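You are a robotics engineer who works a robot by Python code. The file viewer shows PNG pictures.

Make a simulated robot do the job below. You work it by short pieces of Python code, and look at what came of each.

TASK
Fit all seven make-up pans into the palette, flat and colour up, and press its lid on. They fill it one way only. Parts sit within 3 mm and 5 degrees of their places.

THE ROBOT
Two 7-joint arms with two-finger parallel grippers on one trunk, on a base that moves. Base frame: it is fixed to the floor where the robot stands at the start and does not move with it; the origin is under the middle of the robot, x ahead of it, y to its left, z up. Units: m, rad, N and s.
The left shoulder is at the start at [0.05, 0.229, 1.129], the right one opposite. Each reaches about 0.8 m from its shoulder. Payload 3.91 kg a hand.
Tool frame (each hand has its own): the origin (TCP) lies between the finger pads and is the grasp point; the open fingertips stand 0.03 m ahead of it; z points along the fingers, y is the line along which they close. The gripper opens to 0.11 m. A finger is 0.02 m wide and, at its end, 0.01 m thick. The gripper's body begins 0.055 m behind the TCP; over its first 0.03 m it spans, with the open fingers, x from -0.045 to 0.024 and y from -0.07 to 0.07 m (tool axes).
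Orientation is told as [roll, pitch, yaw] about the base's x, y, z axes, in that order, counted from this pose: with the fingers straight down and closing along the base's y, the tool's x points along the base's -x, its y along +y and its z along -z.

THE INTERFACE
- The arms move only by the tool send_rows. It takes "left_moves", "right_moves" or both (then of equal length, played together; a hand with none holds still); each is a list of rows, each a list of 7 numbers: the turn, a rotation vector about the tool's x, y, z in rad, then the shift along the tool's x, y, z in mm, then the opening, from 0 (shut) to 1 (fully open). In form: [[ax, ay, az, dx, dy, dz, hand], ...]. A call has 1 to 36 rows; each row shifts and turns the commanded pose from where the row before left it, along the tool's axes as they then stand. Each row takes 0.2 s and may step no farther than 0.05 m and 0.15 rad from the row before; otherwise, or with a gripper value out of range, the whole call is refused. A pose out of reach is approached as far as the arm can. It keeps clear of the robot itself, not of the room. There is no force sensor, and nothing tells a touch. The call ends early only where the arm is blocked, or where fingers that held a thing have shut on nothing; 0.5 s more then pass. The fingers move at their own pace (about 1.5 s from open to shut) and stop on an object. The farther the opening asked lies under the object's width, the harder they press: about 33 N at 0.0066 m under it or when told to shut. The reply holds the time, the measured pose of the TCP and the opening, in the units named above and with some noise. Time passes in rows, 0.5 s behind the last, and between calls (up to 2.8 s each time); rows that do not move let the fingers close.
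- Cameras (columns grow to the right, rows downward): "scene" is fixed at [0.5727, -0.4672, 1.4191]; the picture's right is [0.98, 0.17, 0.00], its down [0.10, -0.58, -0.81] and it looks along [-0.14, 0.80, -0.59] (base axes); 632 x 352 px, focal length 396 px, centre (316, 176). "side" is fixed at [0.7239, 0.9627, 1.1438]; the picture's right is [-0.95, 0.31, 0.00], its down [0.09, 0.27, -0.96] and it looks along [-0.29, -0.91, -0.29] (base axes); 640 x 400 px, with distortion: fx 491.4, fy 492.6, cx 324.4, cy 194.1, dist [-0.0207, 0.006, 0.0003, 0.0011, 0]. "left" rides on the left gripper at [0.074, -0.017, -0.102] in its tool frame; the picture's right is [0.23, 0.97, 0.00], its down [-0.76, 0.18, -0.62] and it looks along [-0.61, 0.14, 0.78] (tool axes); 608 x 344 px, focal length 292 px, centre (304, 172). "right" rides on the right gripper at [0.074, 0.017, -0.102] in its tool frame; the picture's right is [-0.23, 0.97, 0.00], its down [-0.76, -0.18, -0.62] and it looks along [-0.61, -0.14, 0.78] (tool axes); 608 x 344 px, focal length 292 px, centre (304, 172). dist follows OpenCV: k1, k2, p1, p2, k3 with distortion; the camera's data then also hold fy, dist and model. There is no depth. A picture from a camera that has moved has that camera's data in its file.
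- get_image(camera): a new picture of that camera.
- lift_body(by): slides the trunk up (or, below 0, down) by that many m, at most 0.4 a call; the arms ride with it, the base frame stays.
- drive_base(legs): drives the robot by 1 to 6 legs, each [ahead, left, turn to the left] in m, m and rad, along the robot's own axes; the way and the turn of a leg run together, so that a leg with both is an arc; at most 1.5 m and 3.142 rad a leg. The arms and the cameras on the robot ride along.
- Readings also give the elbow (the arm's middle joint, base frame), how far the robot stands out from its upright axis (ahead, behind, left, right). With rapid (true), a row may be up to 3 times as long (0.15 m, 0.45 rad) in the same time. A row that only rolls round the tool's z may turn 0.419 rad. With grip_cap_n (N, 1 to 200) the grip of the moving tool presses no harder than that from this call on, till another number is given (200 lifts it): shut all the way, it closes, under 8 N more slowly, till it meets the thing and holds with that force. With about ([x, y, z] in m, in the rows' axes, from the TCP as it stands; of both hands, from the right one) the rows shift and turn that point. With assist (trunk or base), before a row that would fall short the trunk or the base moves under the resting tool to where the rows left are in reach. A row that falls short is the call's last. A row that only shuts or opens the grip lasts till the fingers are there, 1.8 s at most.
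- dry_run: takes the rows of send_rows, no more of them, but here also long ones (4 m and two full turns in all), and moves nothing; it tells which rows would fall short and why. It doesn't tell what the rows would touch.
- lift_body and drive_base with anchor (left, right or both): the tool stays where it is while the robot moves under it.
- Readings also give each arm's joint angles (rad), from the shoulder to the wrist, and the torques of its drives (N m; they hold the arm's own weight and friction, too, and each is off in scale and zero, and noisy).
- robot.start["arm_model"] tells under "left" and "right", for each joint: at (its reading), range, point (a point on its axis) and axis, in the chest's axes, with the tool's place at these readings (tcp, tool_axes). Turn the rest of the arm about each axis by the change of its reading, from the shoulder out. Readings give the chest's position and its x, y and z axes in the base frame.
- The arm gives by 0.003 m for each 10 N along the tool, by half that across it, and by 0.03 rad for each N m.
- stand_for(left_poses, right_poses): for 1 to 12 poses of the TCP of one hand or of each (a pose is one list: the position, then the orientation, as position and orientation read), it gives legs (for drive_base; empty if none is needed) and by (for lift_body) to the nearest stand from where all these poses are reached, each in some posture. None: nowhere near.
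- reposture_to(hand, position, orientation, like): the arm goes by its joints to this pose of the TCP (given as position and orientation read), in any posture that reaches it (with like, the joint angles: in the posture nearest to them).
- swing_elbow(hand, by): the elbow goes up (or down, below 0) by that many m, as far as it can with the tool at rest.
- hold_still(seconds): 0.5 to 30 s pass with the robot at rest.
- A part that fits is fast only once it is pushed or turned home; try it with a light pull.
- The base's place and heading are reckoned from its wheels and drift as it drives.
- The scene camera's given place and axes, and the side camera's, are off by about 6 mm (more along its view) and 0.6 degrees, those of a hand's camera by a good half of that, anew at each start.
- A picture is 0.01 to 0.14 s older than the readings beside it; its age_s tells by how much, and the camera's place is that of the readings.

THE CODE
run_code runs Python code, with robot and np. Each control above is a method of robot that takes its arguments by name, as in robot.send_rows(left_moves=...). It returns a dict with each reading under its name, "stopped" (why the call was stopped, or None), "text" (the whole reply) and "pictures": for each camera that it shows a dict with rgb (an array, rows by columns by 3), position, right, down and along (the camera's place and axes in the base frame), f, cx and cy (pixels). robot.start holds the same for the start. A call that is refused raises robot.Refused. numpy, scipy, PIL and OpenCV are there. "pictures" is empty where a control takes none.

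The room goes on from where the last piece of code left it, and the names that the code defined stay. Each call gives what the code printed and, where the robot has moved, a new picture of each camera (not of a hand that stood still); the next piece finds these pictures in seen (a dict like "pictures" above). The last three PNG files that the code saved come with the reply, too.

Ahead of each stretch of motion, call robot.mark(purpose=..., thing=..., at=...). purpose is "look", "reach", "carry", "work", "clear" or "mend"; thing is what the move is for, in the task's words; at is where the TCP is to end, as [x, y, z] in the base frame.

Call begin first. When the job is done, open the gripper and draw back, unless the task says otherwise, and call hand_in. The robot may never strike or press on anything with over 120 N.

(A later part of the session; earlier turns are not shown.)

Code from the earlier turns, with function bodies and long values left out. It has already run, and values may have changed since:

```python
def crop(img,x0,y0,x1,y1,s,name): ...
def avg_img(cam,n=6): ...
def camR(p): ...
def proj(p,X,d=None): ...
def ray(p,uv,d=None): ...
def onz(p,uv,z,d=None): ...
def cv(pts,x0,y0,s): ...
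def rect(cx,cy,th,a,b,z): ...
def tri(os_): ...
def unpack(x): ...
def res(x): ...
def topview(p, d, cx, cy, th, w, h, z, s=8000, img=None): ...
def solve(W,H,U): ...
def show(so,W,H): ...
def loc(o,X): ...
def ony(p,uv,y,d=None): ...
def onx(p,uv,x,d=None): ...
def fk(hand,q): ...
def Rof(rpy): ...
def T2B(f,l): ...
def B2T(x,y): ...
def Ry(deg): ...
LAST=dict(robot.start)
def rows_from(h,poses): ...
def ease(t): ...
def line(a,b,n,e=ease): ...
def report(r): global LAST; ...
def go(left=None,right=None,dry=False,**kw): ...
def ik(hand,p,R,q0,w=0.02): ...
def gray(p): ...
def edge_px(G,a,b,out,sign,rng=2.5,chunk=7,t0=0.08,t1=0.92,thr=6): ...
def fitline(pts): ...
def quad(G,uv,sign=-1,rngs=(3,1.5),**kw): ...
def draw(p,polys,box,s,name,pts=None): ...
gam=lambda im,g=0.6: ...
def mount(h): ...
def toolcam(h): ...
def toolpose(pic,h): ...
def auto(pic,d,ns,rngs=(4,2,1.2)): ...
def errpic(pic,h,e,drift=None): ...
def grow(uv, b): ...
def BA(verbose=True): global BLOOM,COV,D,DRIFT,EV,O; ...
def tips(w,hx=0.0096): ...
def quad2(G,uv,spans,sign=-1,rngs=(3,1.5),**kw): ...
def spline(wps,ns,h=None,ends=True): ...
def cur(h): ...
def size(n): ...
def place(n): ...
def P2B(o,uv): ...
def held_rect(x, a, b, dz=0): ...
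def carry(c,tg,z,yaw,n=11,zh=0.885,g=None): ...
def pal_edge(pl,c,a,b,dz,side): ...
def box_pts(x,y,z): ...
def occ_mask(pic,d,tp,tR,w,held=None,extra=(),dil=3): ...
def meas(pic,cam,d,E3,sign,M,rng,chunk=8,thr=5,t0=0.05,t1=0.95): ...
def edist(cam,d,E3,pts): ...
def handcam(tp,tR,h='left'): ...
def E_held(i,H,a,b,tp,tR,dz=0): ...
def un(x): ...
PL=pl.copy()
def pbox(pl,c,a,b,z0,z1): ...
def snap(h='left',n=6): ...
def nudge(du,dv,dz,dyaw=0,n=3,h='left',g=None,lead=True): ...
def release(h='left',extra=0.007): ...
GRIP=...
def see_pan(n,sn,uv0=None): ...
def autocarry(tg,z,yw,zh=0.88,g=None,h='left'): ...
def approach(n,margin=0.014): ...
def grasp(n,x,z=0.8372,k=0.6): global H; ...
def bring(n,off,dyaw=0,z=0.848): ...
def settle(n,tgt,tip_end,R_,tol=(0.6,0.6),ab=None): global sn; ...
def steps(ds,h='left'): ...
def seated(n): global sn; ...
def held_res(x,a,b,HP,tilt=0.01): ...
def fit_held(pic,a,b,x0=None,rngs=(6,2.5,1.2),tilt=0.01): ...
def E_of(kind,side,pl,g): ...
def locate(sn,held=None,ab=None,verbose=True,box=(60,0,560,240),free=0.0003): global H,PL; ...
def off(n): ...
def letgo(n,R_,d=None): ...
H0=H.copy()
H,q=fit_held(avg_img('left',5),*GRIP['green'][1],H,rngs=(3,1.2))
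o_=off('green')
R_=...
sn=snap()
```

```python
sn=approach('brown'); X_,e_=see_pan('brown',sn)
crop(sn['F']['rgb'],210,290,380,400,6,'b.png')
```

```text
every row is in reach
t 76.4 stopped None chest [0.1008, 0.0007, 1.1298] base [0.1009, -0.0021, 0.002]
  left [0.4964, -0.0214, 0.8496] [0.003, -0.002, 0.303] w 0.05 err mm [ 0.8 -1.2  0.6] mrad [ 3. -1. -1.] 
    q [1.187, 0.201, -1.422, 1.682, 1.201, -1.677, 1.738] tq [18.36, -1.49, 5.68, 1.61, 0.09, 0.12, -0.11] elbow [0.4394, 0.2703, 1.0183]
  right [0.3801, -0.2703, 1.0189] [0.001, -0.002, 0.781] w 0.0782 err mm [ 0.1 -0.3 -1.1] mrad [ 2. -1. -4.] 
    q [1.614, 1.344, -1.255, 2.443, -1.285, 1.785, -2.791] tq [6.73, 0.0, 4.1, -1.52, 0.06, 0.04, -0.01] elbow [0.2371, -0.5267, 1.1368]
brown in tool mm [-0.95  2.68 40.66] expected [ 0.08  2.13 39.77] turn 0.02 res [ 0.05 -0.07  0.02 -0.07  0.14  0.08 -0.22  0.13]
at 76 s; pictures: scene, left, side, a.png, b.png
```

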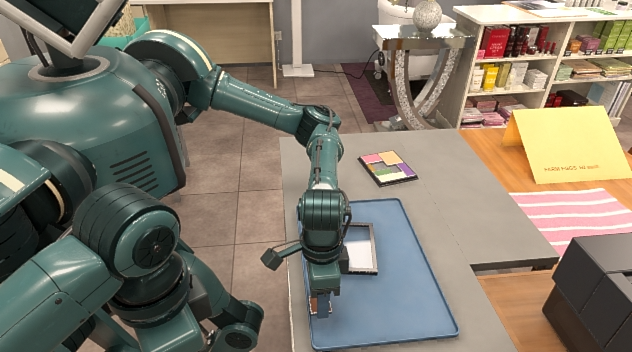

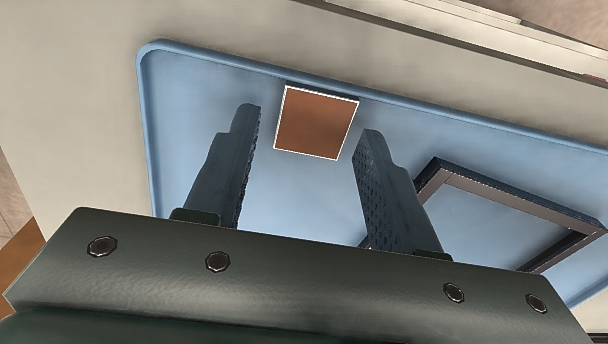

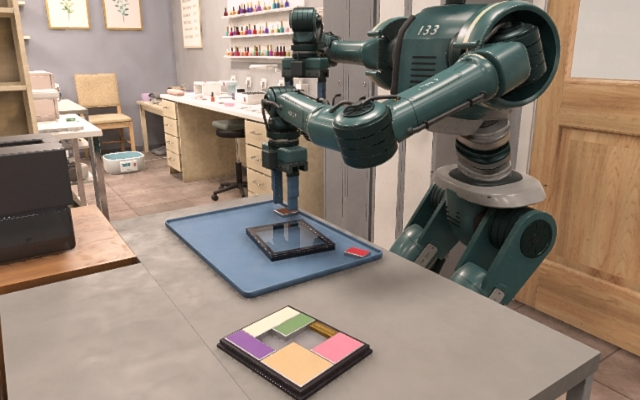

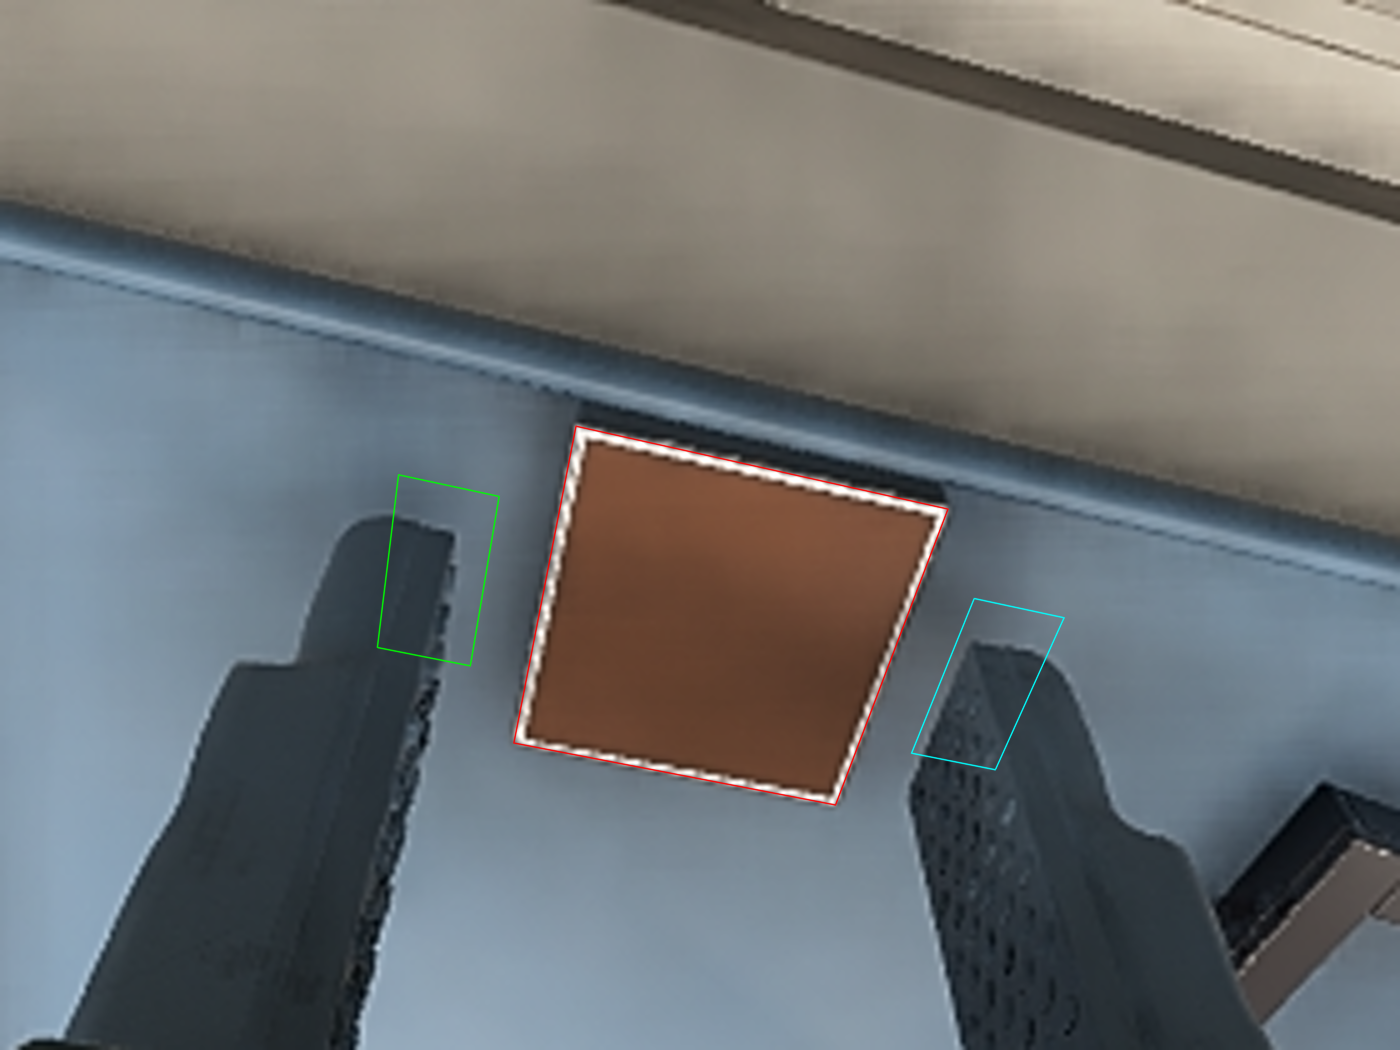

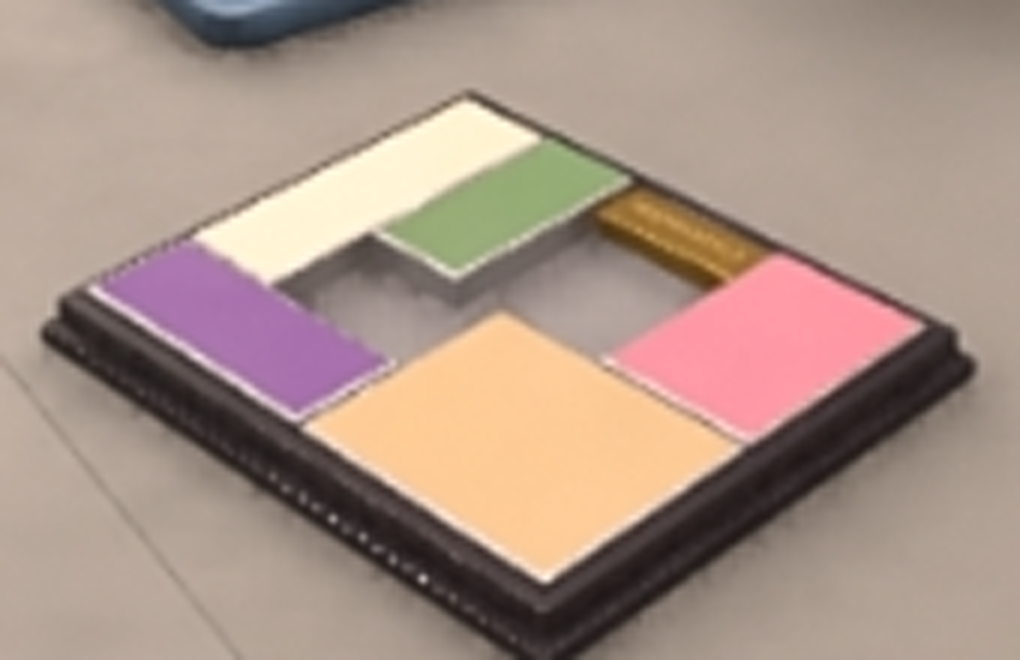

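```python
SNbrown=sn
ok=grasp('brown',X_,z=0.8370,k=0.7)
if abs(LAST['left_gripper_width']-0.0378)<0.001 and 0.026<H[2]<0.0299:
    sn=bring('brown',(-0.5,1.6),z=0.848); R_=locate(sn,'brown')
```

```text
t 78.8 stopped None chest [0.1008, 0.0007, 1.1298] base [0.1009, -0.0021, 0.002]
  left [0.4978, -0.019, 0.8369] [0.003, -0.002, 0.303] w 0.0382 err mm [ 2.1 -0.8 -0.1] mrad [ 3. -1. -1.] 
    q [1.168, 0.209, -1.436, 1.674, 1.182, -1.655, 1.724] tq [18.62, -1.9, 5.78, 1.68, 0.16, 0.04, -0.1] elbow [0.4352, 0.274, 1.0088]
  right [0.3801, -0.2704, 1.0189] [0.001, -0.002, 0.781] w 0.0782 err mm [ 0.1 -0.4 -1.1] mrad [ 2. -1. -4.] 
    q [1.614, 1.344, -1.255, 2.443, -1.285, 1.785, -2.791] tq [6.95, -0.42, 3.92, -1.26, 0.07, 0.05, 0.04] elbow [0.2371, -0.5267, 1.1368]
held mm [ 1.   -0.03 27.91] deg [-0.02  0.37 -0.01] res [(11, -0.01), (9, 0.01), (8, -0.01), (2, 0.05)]
every row is in reach
t 82.8 stopped None chest [0.1008, 0.0006, 1.1294] base [0.1009, -0.0021, 0.002]
  left [0.5849, 0.4624, 0.8464] [0.006, 0.001, 0.507] w 0.0382 err mm [ 2.1  0.9 -1.6] mrad [5. 4. 1.] 
    q [1.138, 1.127, -1.239, 1.349, 1.403, -1.475, 0.705] tq [15.76, 2.72, 5.62, 0.73, 0.06, 0.08, -0.09] elbow [0.2904, 0.5, 1.0702]
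  right [0.3801, -0.2704, 1.0189] [0.001, -0.002, 0.781] w 0.0782 err mm [ 0.1 -0.4 -1.1] mrad [ 2. -1. -4.] 
    q [1.616, 1.344, -1.255, 2.442, -1.283, 1.787, -2.791] tq [6.84, -0.83, 4.2, -1.48, 0.04, 0.05, -0.01] elbow [0.2371, -0.5267, 1.1368]
held mm [ 1.11 -0.09 27.69] deg [-0.02  0.38 -0.03] res [(11, -0.01), (9, 0.01), (8, -0.02), (2, 0.06)]
h:out+u(6) -0.12; h:base-u(14) 0.40; h:out+v(11) 0.10; h:gold+u(8) 0.27; h:gold-u(9) -0.33; h:tan+u(8) 0.06; h:tan-v(6) 0.02; h:pink-u(8) -0.02; h:pink+v(9) -0.11; h:pink-v(3) -0.11; h:purple+u(2) 0.26; h:purple-u(4) 0.12; h:purple+v(3) 0.10; h:purple-v(3) 0.13; h:cream+u(3) -0.39; h:cream-u(6) -0.12; h:cream+v(10) 0.11; h:cream-v(16) 0.10; h:green-u(6) 0.05; h:green+v(6) -0.06; h:green-v(10) -0.05; s:base+u(10) -0.01; s:base+v(8) -0.01; s:held2(4) 0.09
palette moved [-0.01  0.05  1.53 -0.  ] tool-reading [ 1.1 -0.4  0.2  2.  -0.7  0.2] tool-cmd [ 2.63  0.23 -0.93]
  tan: u 1.29..51.79 v 1.52..65.02 turn 0.15 off [0.54 0.77]
  pink: u -51.38..-0.88 v 27.11..64.61 turn 0.25 off [-0.13  0.36]
  purple: u 27.19..51.69 v -63.81..-0.31 turn 0.10 off [0.44 0.44]
  cream: u -50.46..26.04 v -64.26..-39.76 turn 0.16 off [ 0.79 -0.01]
  green: u -51.26..-0.76 v -38.55..-14.05 turn 0.19 off [-0.01 -0.3 ]
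tips over rim [9.01 9.03 9.29 9.3 ]
HELD u -36.40..1.10 v -11.60..25.89 turn -0.01 off [1.85 0.65] bottom over floor [ 9.92 10.2   9.97  9.69] H [ 1.1 -0.1 27.7 -0.4  6.7 -0.6]
at 83 s; pictures: scene, left, side, c.png, a.png, b.png
```

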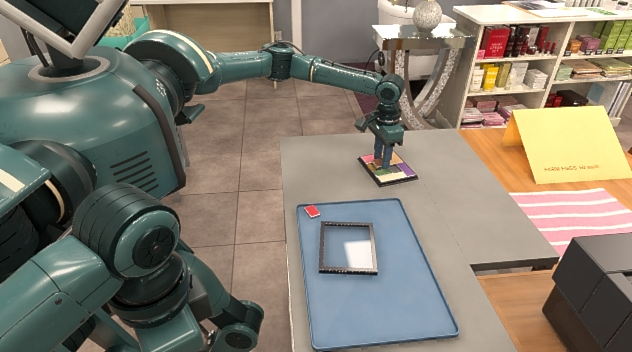

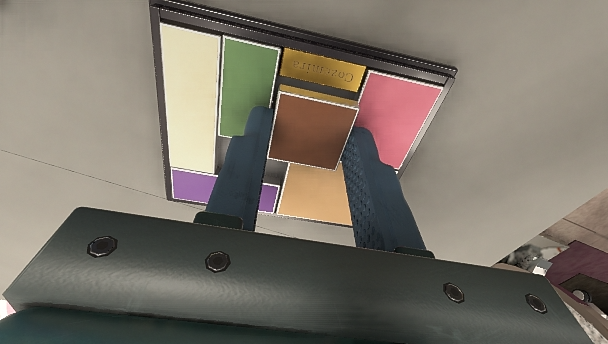

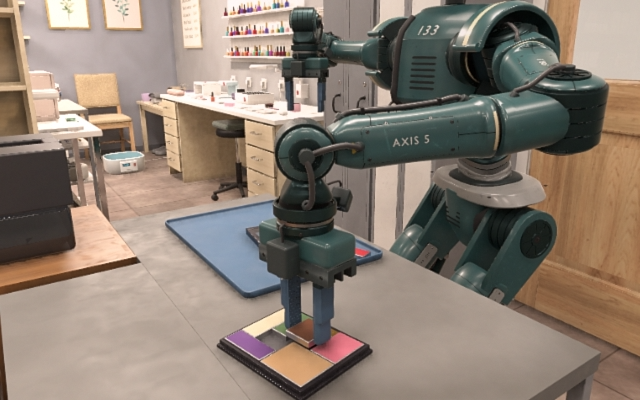

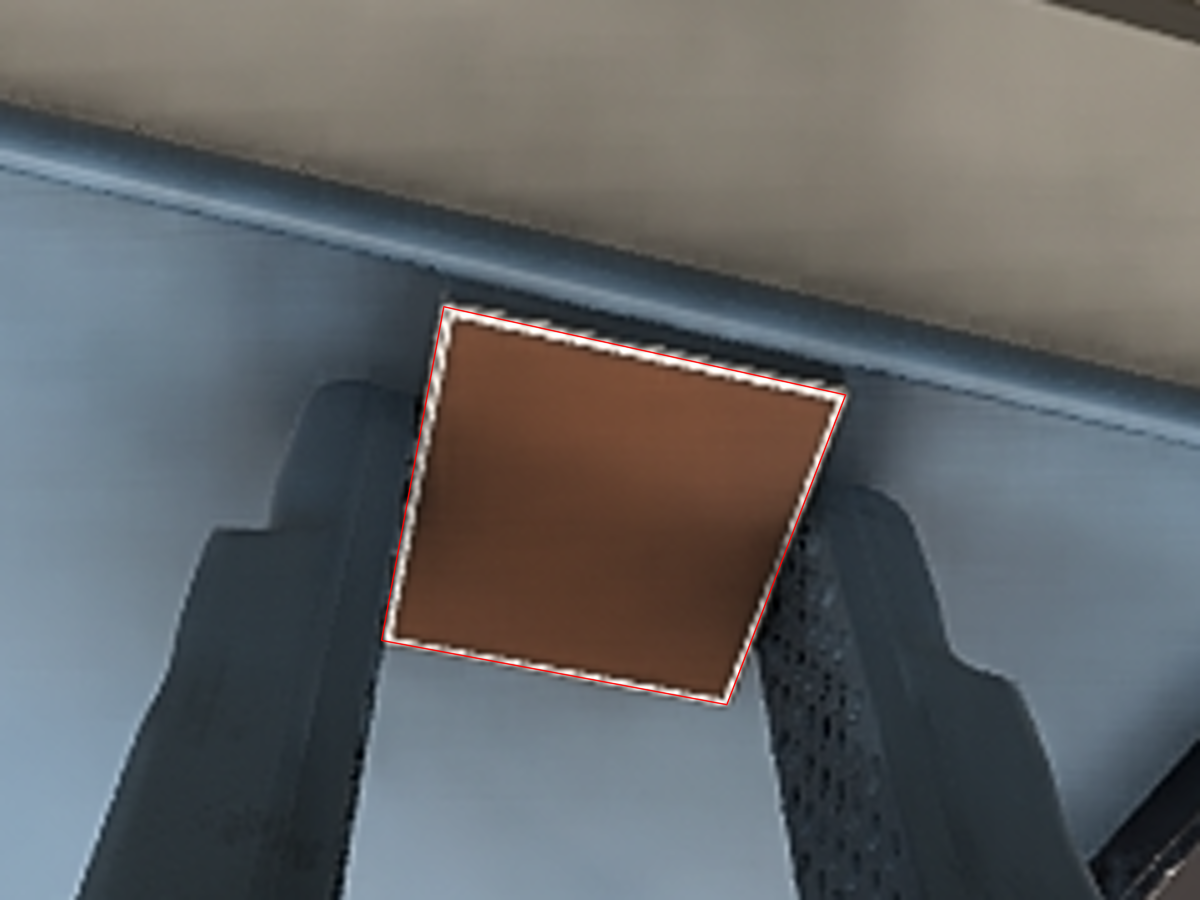

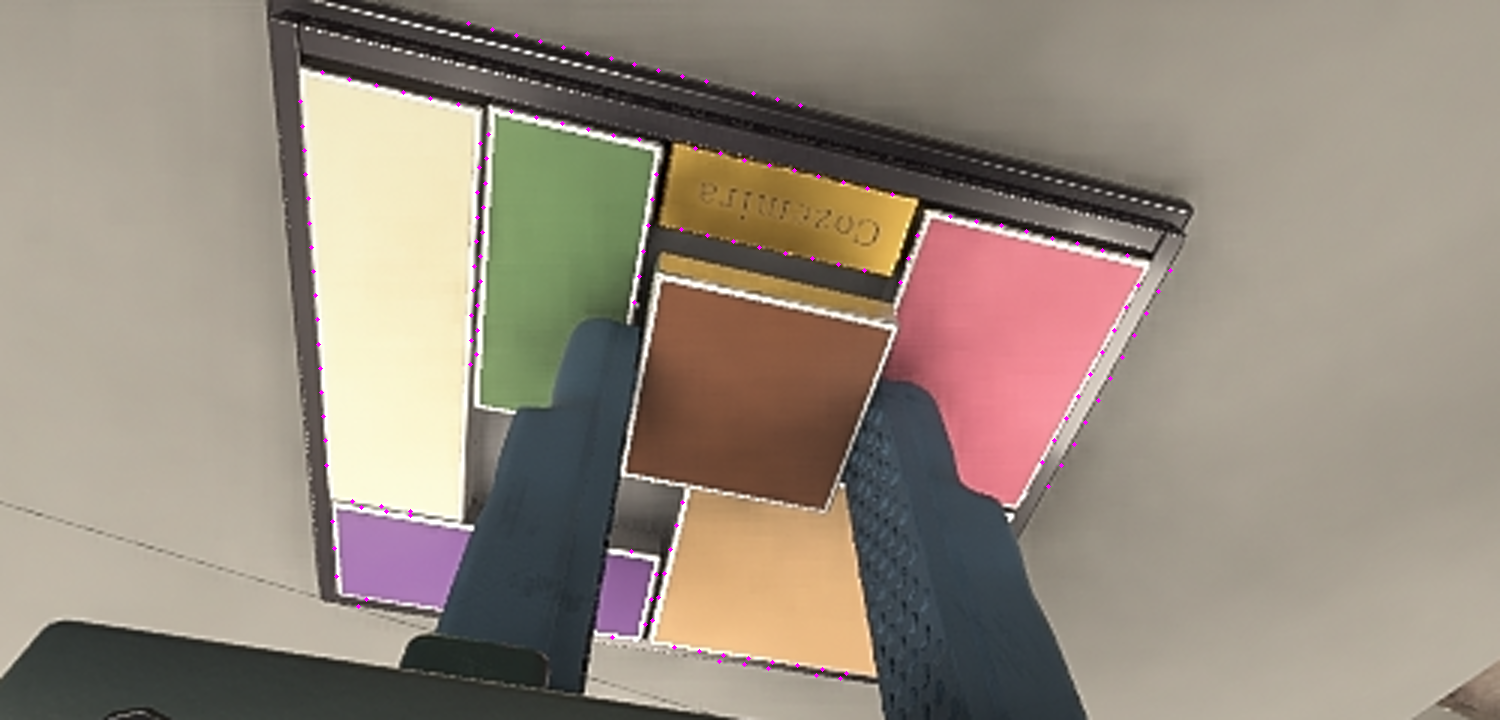

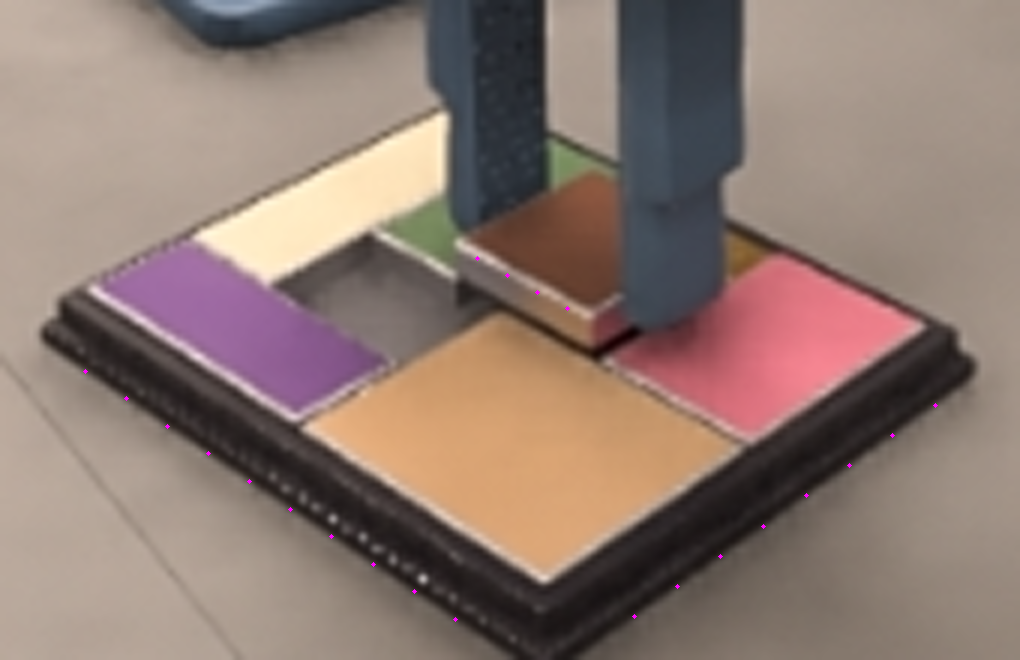

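```python
go(left=nudge(-1.3,-0.4,-2.2,0,n=3))
sn=snap(); R_=locate(sn,'brown'); o_=off('brown')
if -0.7<o_[0]<1.2 and abs(o_[1]-0.1)<1.0 and abs(R_['th'])<0.7:
    dz=4.8-R_['tipz']*1000; du=(0.3-o_[0])*0.6; dv=(0.1-o_[1])*0.6
    go(left=nudge(du,dv,dz,-R_['th']*0.4,n=2))
    sn=snap(); R_=locate(sn,'brown')
```

```text
t 83.8 stopped None chest [0.1008, 0.0007, 1.1294] base [0.1009, -0.0021, 0.002]
  left [0.584, 0.4605, 0.8449] [0.006, 0.001, 0.507] w 0.0382 err mm [ 2.2 -0.  -0.9] mrad [5. 4. 1.] 
    q [1.133, 1.127, -1.239, 1.356, 1.401, -1.47, 0.712] tq [15.92, 3.36, 5.64, 0.67, 0.14, 0.08, -0.1] elbow [0.2904, 0.5, 1.0702]
  right [0.3801, -0.2703, 1.0189] [0.001, -0.002, 0.781] w 0.0782 err mm [ 0.1 -0.3 -1.1] mrad [ 2. -1. -4.] 
    q [1.616, 1.344, -1.255, 2.442, -1.283, 1.787, -2.791] tq [6.98, -0.27, 3.95, -1.26, 0.08, -0.02, 0.01] elbow [0.2371, -0.5267, 1.1368]
held mm [ 1.   -0.06 27.89] deg [-0.01  0.24 -0.04] res [(11, -0.01), (9, 0.01), (8, -0.01), (2, 0.05)]
h:out+u(8) 0.02; h:base-u(17) 0.41; h:out+v(11) 0.03; h:gold+u(8) 0.33; h:gold-u(9) -0.30; h:tan+u(8) 0.00; h:tan-v(6) 0.01; h:pink-u(7) 0.01; h:pink+v(9) -0.04; h:pink-v(3) -0.07; h:purple-u(3) 0.02; h:purple+v(3) 0.20; h:purple-v(3) 0.15; h:cream+u(2) -0.36; h:cream-u(7) -0.07; h:cream+v(9) 0.04; h:cream-v(16) 0.04; h:green-u(6) 0.06; h:green+v(3) -0.00; h:green-v(9) -0.01; s:base+u(10) 0.00; s:base+v(8) -0.01; s:held2(4) -0.00
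palette moved [-0.02 -0.02  0.43  0.  ] tool-reading [ 1.  -0.3  0.   2.2 -0.8  0.2] tool-cmd [ 2.82 -0.84 -1.16]
  tan: u 1.31..51.81 v 1.47..64.97 turn 0.12 off [0.56 0.72]
  pink: u -51.46..-0.96 v 27.04..64.54 turn 0.23 off [-0.21  0.29]
  purple: u 27.09..51.59 v -63.81..-0.31 turn 0.16 off [0.34 0.44]
  cream: u -50.49..26.01 v -64.29..-39.79 turn 0.10 off [ 0.76 -0.04]
  green: u -51.31..-0.81 v -38.56..-14.06 turn 0.24 off [-0.06 -0.31]
tips over rim [6.55 6.58 6.87 6.89]
HELD u -37.96..-0.46 v -12.97..24.53 turn -0.00 off [ 0.29 -0.72] bottom over floor [7.3  7.61 7.47 7.16] H [ 1.  -0.1 27.9  0.   4.9 -0.6]
t 84.6 stopped None chest [0.1008, 0.0007, 1.1294] base [0.1009, -0.0021, 0.002]
  left [0.5834, 0.4615, 0.8439] [-0.002, 0.002, 0.506] w 0.0382 err mm [1.8 0.6 0. ] mrad [-3.  1. -0.] 
    q [1.126, 1.133, -1.237, 1.356, 1.408, -1.461, 0.709] tq [15.58, 3.57, 5.95, 0.62, 0.23, 0.14, -0.14] elbow [0.2889, 0.5026, 1.067]
  right [0.3801, -0.2704, 1.0189] [0.001, -0.002, 0.781] w 0.0782 err mm [ 0.1 -0.4 -1.1] mrad [ 2. -1. -4.] 
    q [1.616, 1.344, -1.255, 2.442, -1.283, 1.787, -2.791] tq [6.68, -0.71, 4.1, -1.62, 0.05, 0.0, 0.0] elbow [0.2371, -0.5267, 1.1368]
held mm [ 0.95 -0.04 27.98] deg [ 0.01  0.2  -0.04] res [(11, -0.01), (9, 0.0), (8, -0.01), (2, 0.1)]
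h:out+u(6) 0.14; h:base-u(17) 0.42; h:out+v(11) 0.02; h:gold-u(9) -0.40; h:tan+u(8) -0.01; h:tan-v(7) -0.00; h:pink-u(7) -0.02; h:pink+v(9) -0.01; h:pink-v(2) -0.02; h:purple-u(3) 0.00; h:purple+v(3) 0.09; h:purple-v(3) 0.12; h:cream+u(3) -0.28; h:cream-u(7) -0.11; h:cream+v(9) 0.12; h:cream-v(16) 0.11; h:green-u(6) -0.01; h:green+v(2) -0.02; h:green-v(9) -0.01; s:base+u(10) -0.01; s:base+v(8) -0.01; s:held2(4) -0.04
palette moved [ 0.01  0.   -0.03  0.  ] tool-reading [ 0.5 -0.8 -0.4  2.7 -0.6  0.2] tool-cmd [ 1.86 -0.91 -0.96]
  tan: u 1.29..51.79 v 1.52..65.02 turn 0.08 off [0.54 0.77]
  pink: u -51.45..-0.95 v 27.04..64.54 turn 0.12 off [-0.2   0.29]
  purple: u 27.09..51.59 v -63.90..-0.40 turn 0.36 off [0.34 0.35]
  cream: u -50.47..26.03 v -64.33..-39.83 turn 0.11 off [ 0.78 -0.08]
  green: u -51.23..-0.73 v -38.56..-14.06 turn 0.18 off [ 0.02 -0.31]
tips over rim [5.02 4.98 5.01 4.98]
HELD u -38.90..-1.40 v -12.29..25.21 turn -0.02 off [-0.65 -0.04] bottom over floor [5.75 5.74 5.51 5.52] H [ 1.  -0.1 27.9  0.3  4.5 -0.5]
at 85 s; pictures: scene, left, side, a.png, b.png
```

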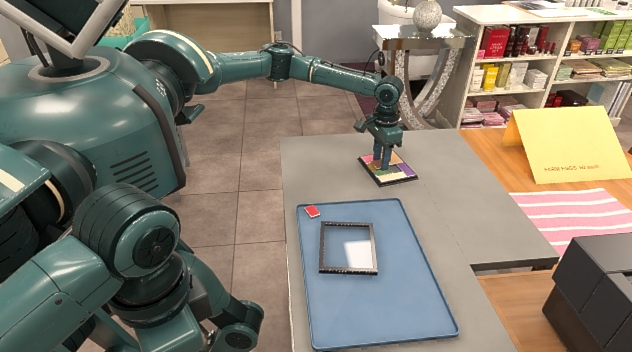

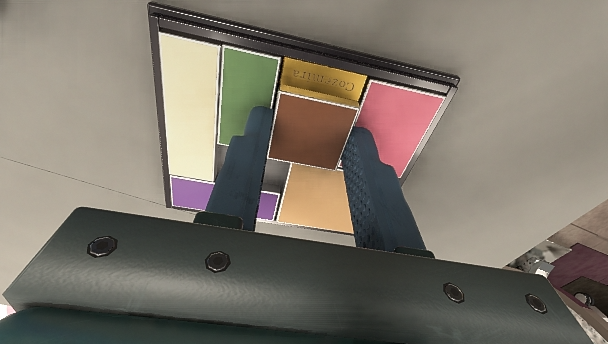

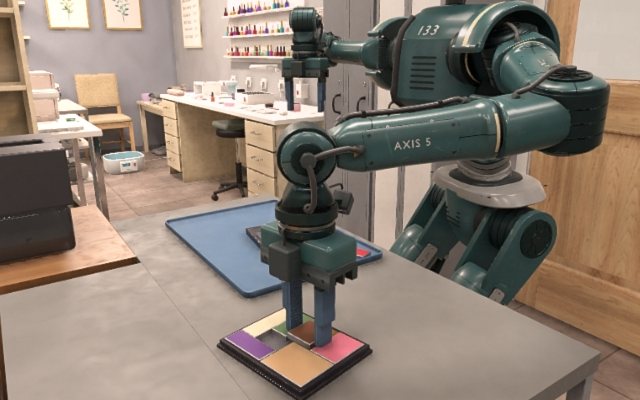

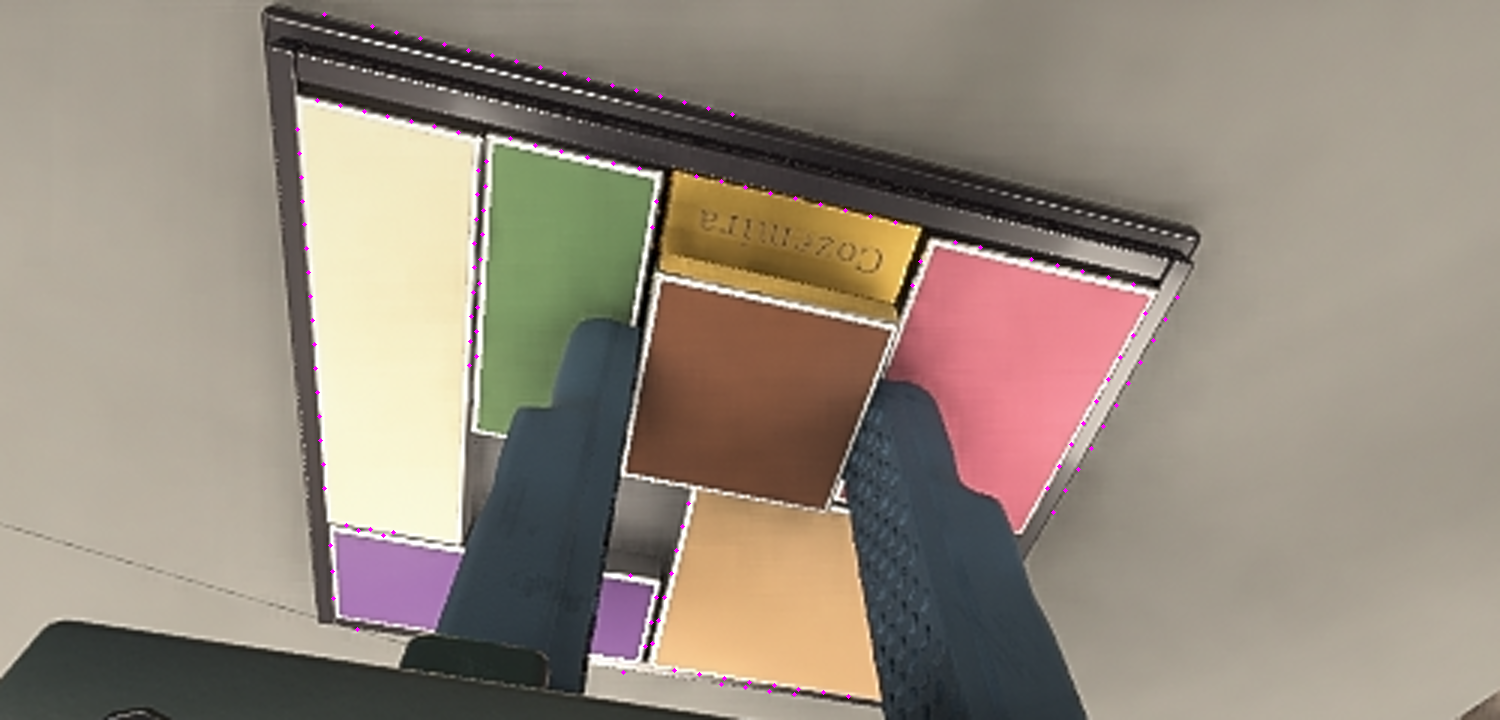

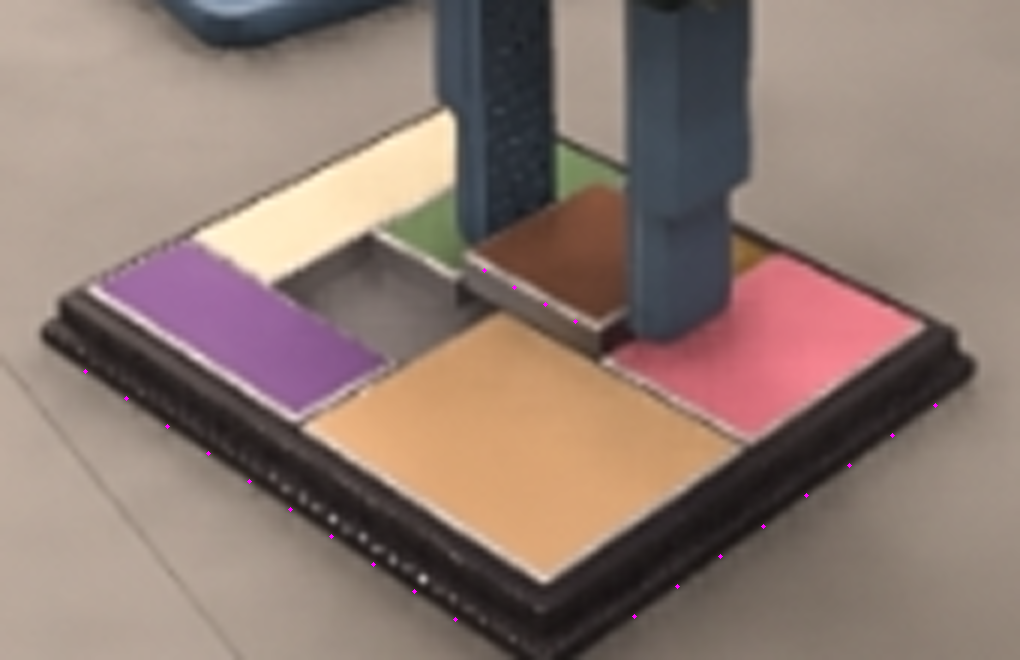

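```python
letgo('brown',R_,(0.8,0.0,-0.4))
sn=snap(); r_=locate(sn,None,free=0.0007)
```

```text
t 85.0 stopped None chest [0.1008, 0.0007, 1.1294] base [0.1009, -0.0021, 0.002]
  left [0.5846, 0.4612, 0.8445] [-0.002, 0.004, 0.506] w 0.0382 err mm [ 2.3 -0.1  1. ] mrad [-4.  3. -0.] 
    q [1.126, 1.129, -1.236, 1.351, 1.408, -1.463, 0.705] tq [17.04, 2.61, 6.0, 0.66, 0.14, -0.12, -0.12] elbow [0.2892, 0.5024, 1.0705]
  right [0.3801, -0.2703, 1.0189] [0.001, -0.002, 0.781] w 0.0782 err mm [ 0.1 -0.3 -1.1] mrad [ 2. -1. -4.] 
    q [1.616, 1.344, -1.255, 2.442, -1.283, 1.787, -2.791] tq [6.61, -0.55, 4.44, -1.4, 0.06, 0.01, 0.04] elbow [0.2371, -0.5267, 1.1368]
t 85.6 stopped None chest [0.1008, 0.0007, 1.1294] base [0.1009, -0.0021, 0.002]
  left [0.5847, 0.4612, 0.8446] [-0.002, 0.004, 0.506] w 0.0449 err mm [ 2.4 -0.1  1.1] mrad [-4.  3. -0.] 
    q [1.126, 1.129, -1.236, 1.351, 1.408, -1.463, 0.705] tq [16.15, 2.77, 5.69, 0.59, 0.14, 0.02, -0.12] elbow [0.2892, 0.5024, 1.0705]
  right [0.3801, -0.2704, 1.0189] [0.001, -0.002, 0.781] w 0.0782 err mm [ 0.1 -0.4 -1.1] mrad [ 2. -1. -4.] 
    q [1.616, 1.344, -1.255, 2.442, -1.283, 1.787, -2.791] tq [6.77, -0.65, 4.59, -1.51, 0.01, 0.03, 0.05] elbow [0.2371, -0.5267, 1.1368]
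h:out+u(8) 0.17; h:base-u(31) 0.54; h:out+v(10) 0.01; h:gold-u(9) -0.49; h:tan+u(9) -0.05; h:tan-u(6) -0.03; h:tan-v(7) 0.01; h:pink-u(8) -0.02; h:pink+v(8) -0.09; h:pink-v(10) -0.09; h:purple-u(3) 0.01; h:purple+v(3) -0.02; h:purple-v(3) -0.01; h:cream-u(7) 0.00; h:cream+v(8) 0.05; h:cream-v(16) 0.04; h:green-u(6) 0.00; h:green+v(10) -0.06; h:green-v(9) -0.06; h:brown+u(7) 0.04; h:brown-u(8) 0.11; h:brown+v(7) -0.00; h:brown-v(7) 0.00; s:base+u(10) -0.01; s:base+v(8) -0.00
palette moved [0.01 0.   0.98 0.  ] tool-reading [ 0.6 -0.2 -1.   1.9  2.4  0. ] tool-cmd [ 2.32 -0.81 -1.01]
  tan: u 1.13..51.63 v 1.27..64.77 turn -0.08 off [0.38 0.52]
  pink: u -51.16..-0.66 v 27.03..64.53 turn -0.02 off [0.09 0.28]
  purple: u 26.72..51.22 v -63.93..-0.43 turn 0.11 off [-0.03  0.32]
  cream: u -50.51..25.99 v -64.25..-39.75 turn 0.05 off [ 0.74 -0.  ]
  green: u -51.26..-0.76 v -38.54..-14.04 turn 0.06 off [-0.01 -0.29]
  brown: u -38.04..-0.54 v -12.29..25.21 turn -0.09 off [ 0.21 -0.04]
tips over rim [4.58 4.48 4.6  4.5 ]
at 86 s; pictures: scene, left, side, a.png, b.png
```

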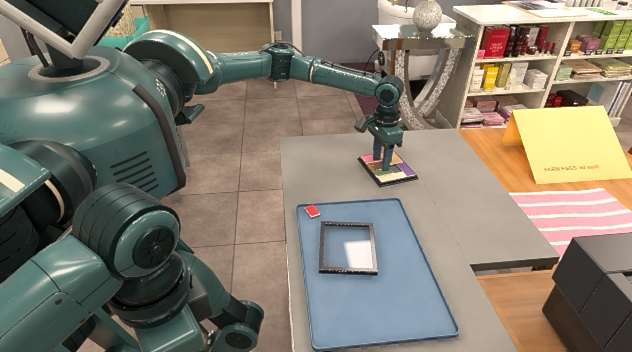

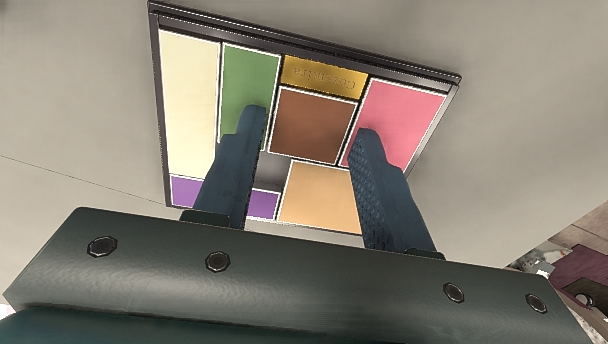

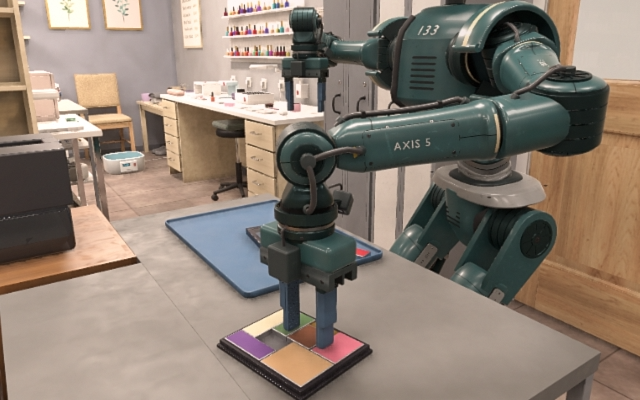

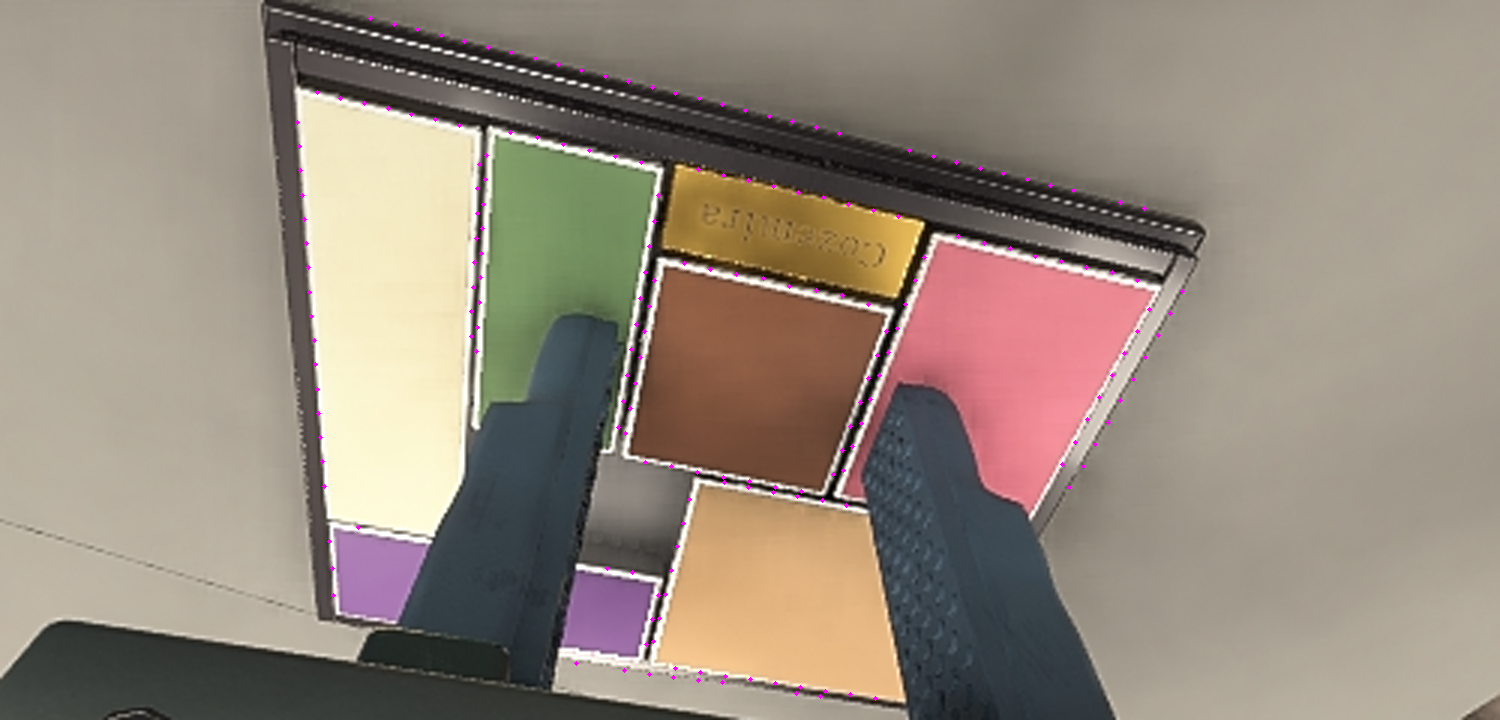

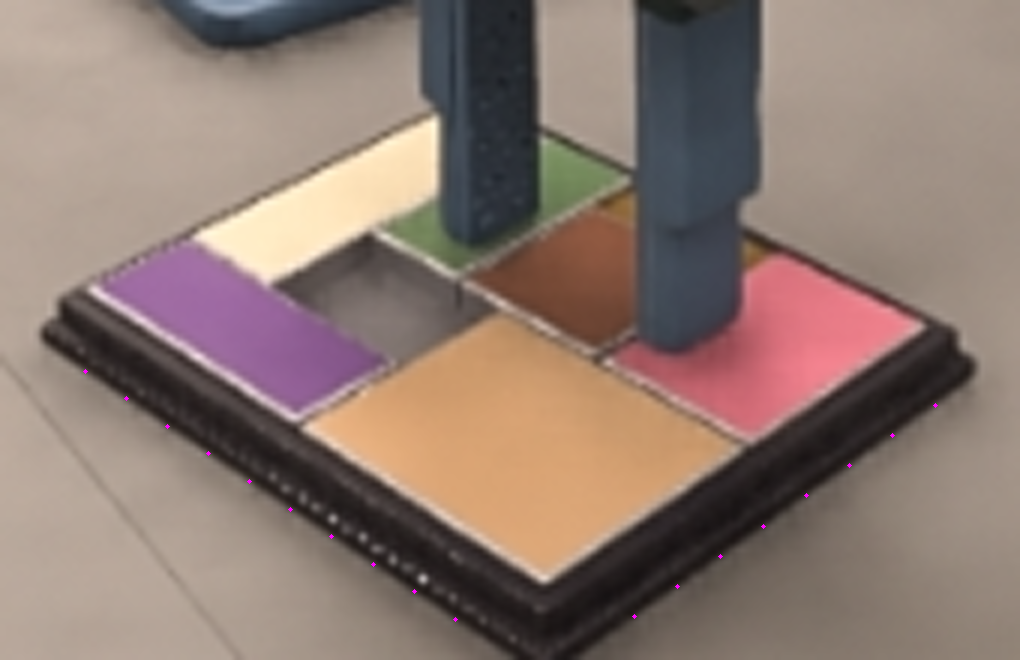

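```python
sn=approach('red',margin=0.011); X_,e_=see_pan('red',sn)
crop(sn['F']['rgb'],210,290,380,400,6,'b.png')
```

```text
every row is in reach
t 89.4 stopped None chest [0.1008, 0.0007, 1.1293] base [0.1009, -0.0021, 0.002]
  left [0.4337, 0.2358, 0.8497] [-0.002, -0.004, -0.917] w 0.0358 err mm [1.1 1.7 0.7] mrad [-4. -1.  2.] 
    q [1.07, 1.11, -1.351, 2.257, 1.257, -1.525, 0.213] tq [11.78, 2.22, 4.83, 1.39, 0.1, 0.09, -0.09] elbow [0.2882, 0.4968, 1.0575]
  right [0.3801, -0.2703, 1.0189] [0.001, -0.002, 0.781] w 0.0782 err mm [ 0.1 -0.3 -1.1] mrad [ 2. -1. -4.] 
    q [1.616, 1.344, -1.255, 2.442, -1.283, 1.787, -2.791] tq [6.75, -0.22, 4.45, -1.42, 0.02, 0.03, -0.02] elbow [0.2394, -0.5249, 1.1379]
red in tool mm [ 1.43 -0.54 39.32] expected [ 0.45 -1.01 39.47] turn 0.04 res [-0.4   0.    0.27  0.3   0.06 -0.09  0.1  -0.26]
at 89 s; pictures: scene, left, side, a.png, b.png
```

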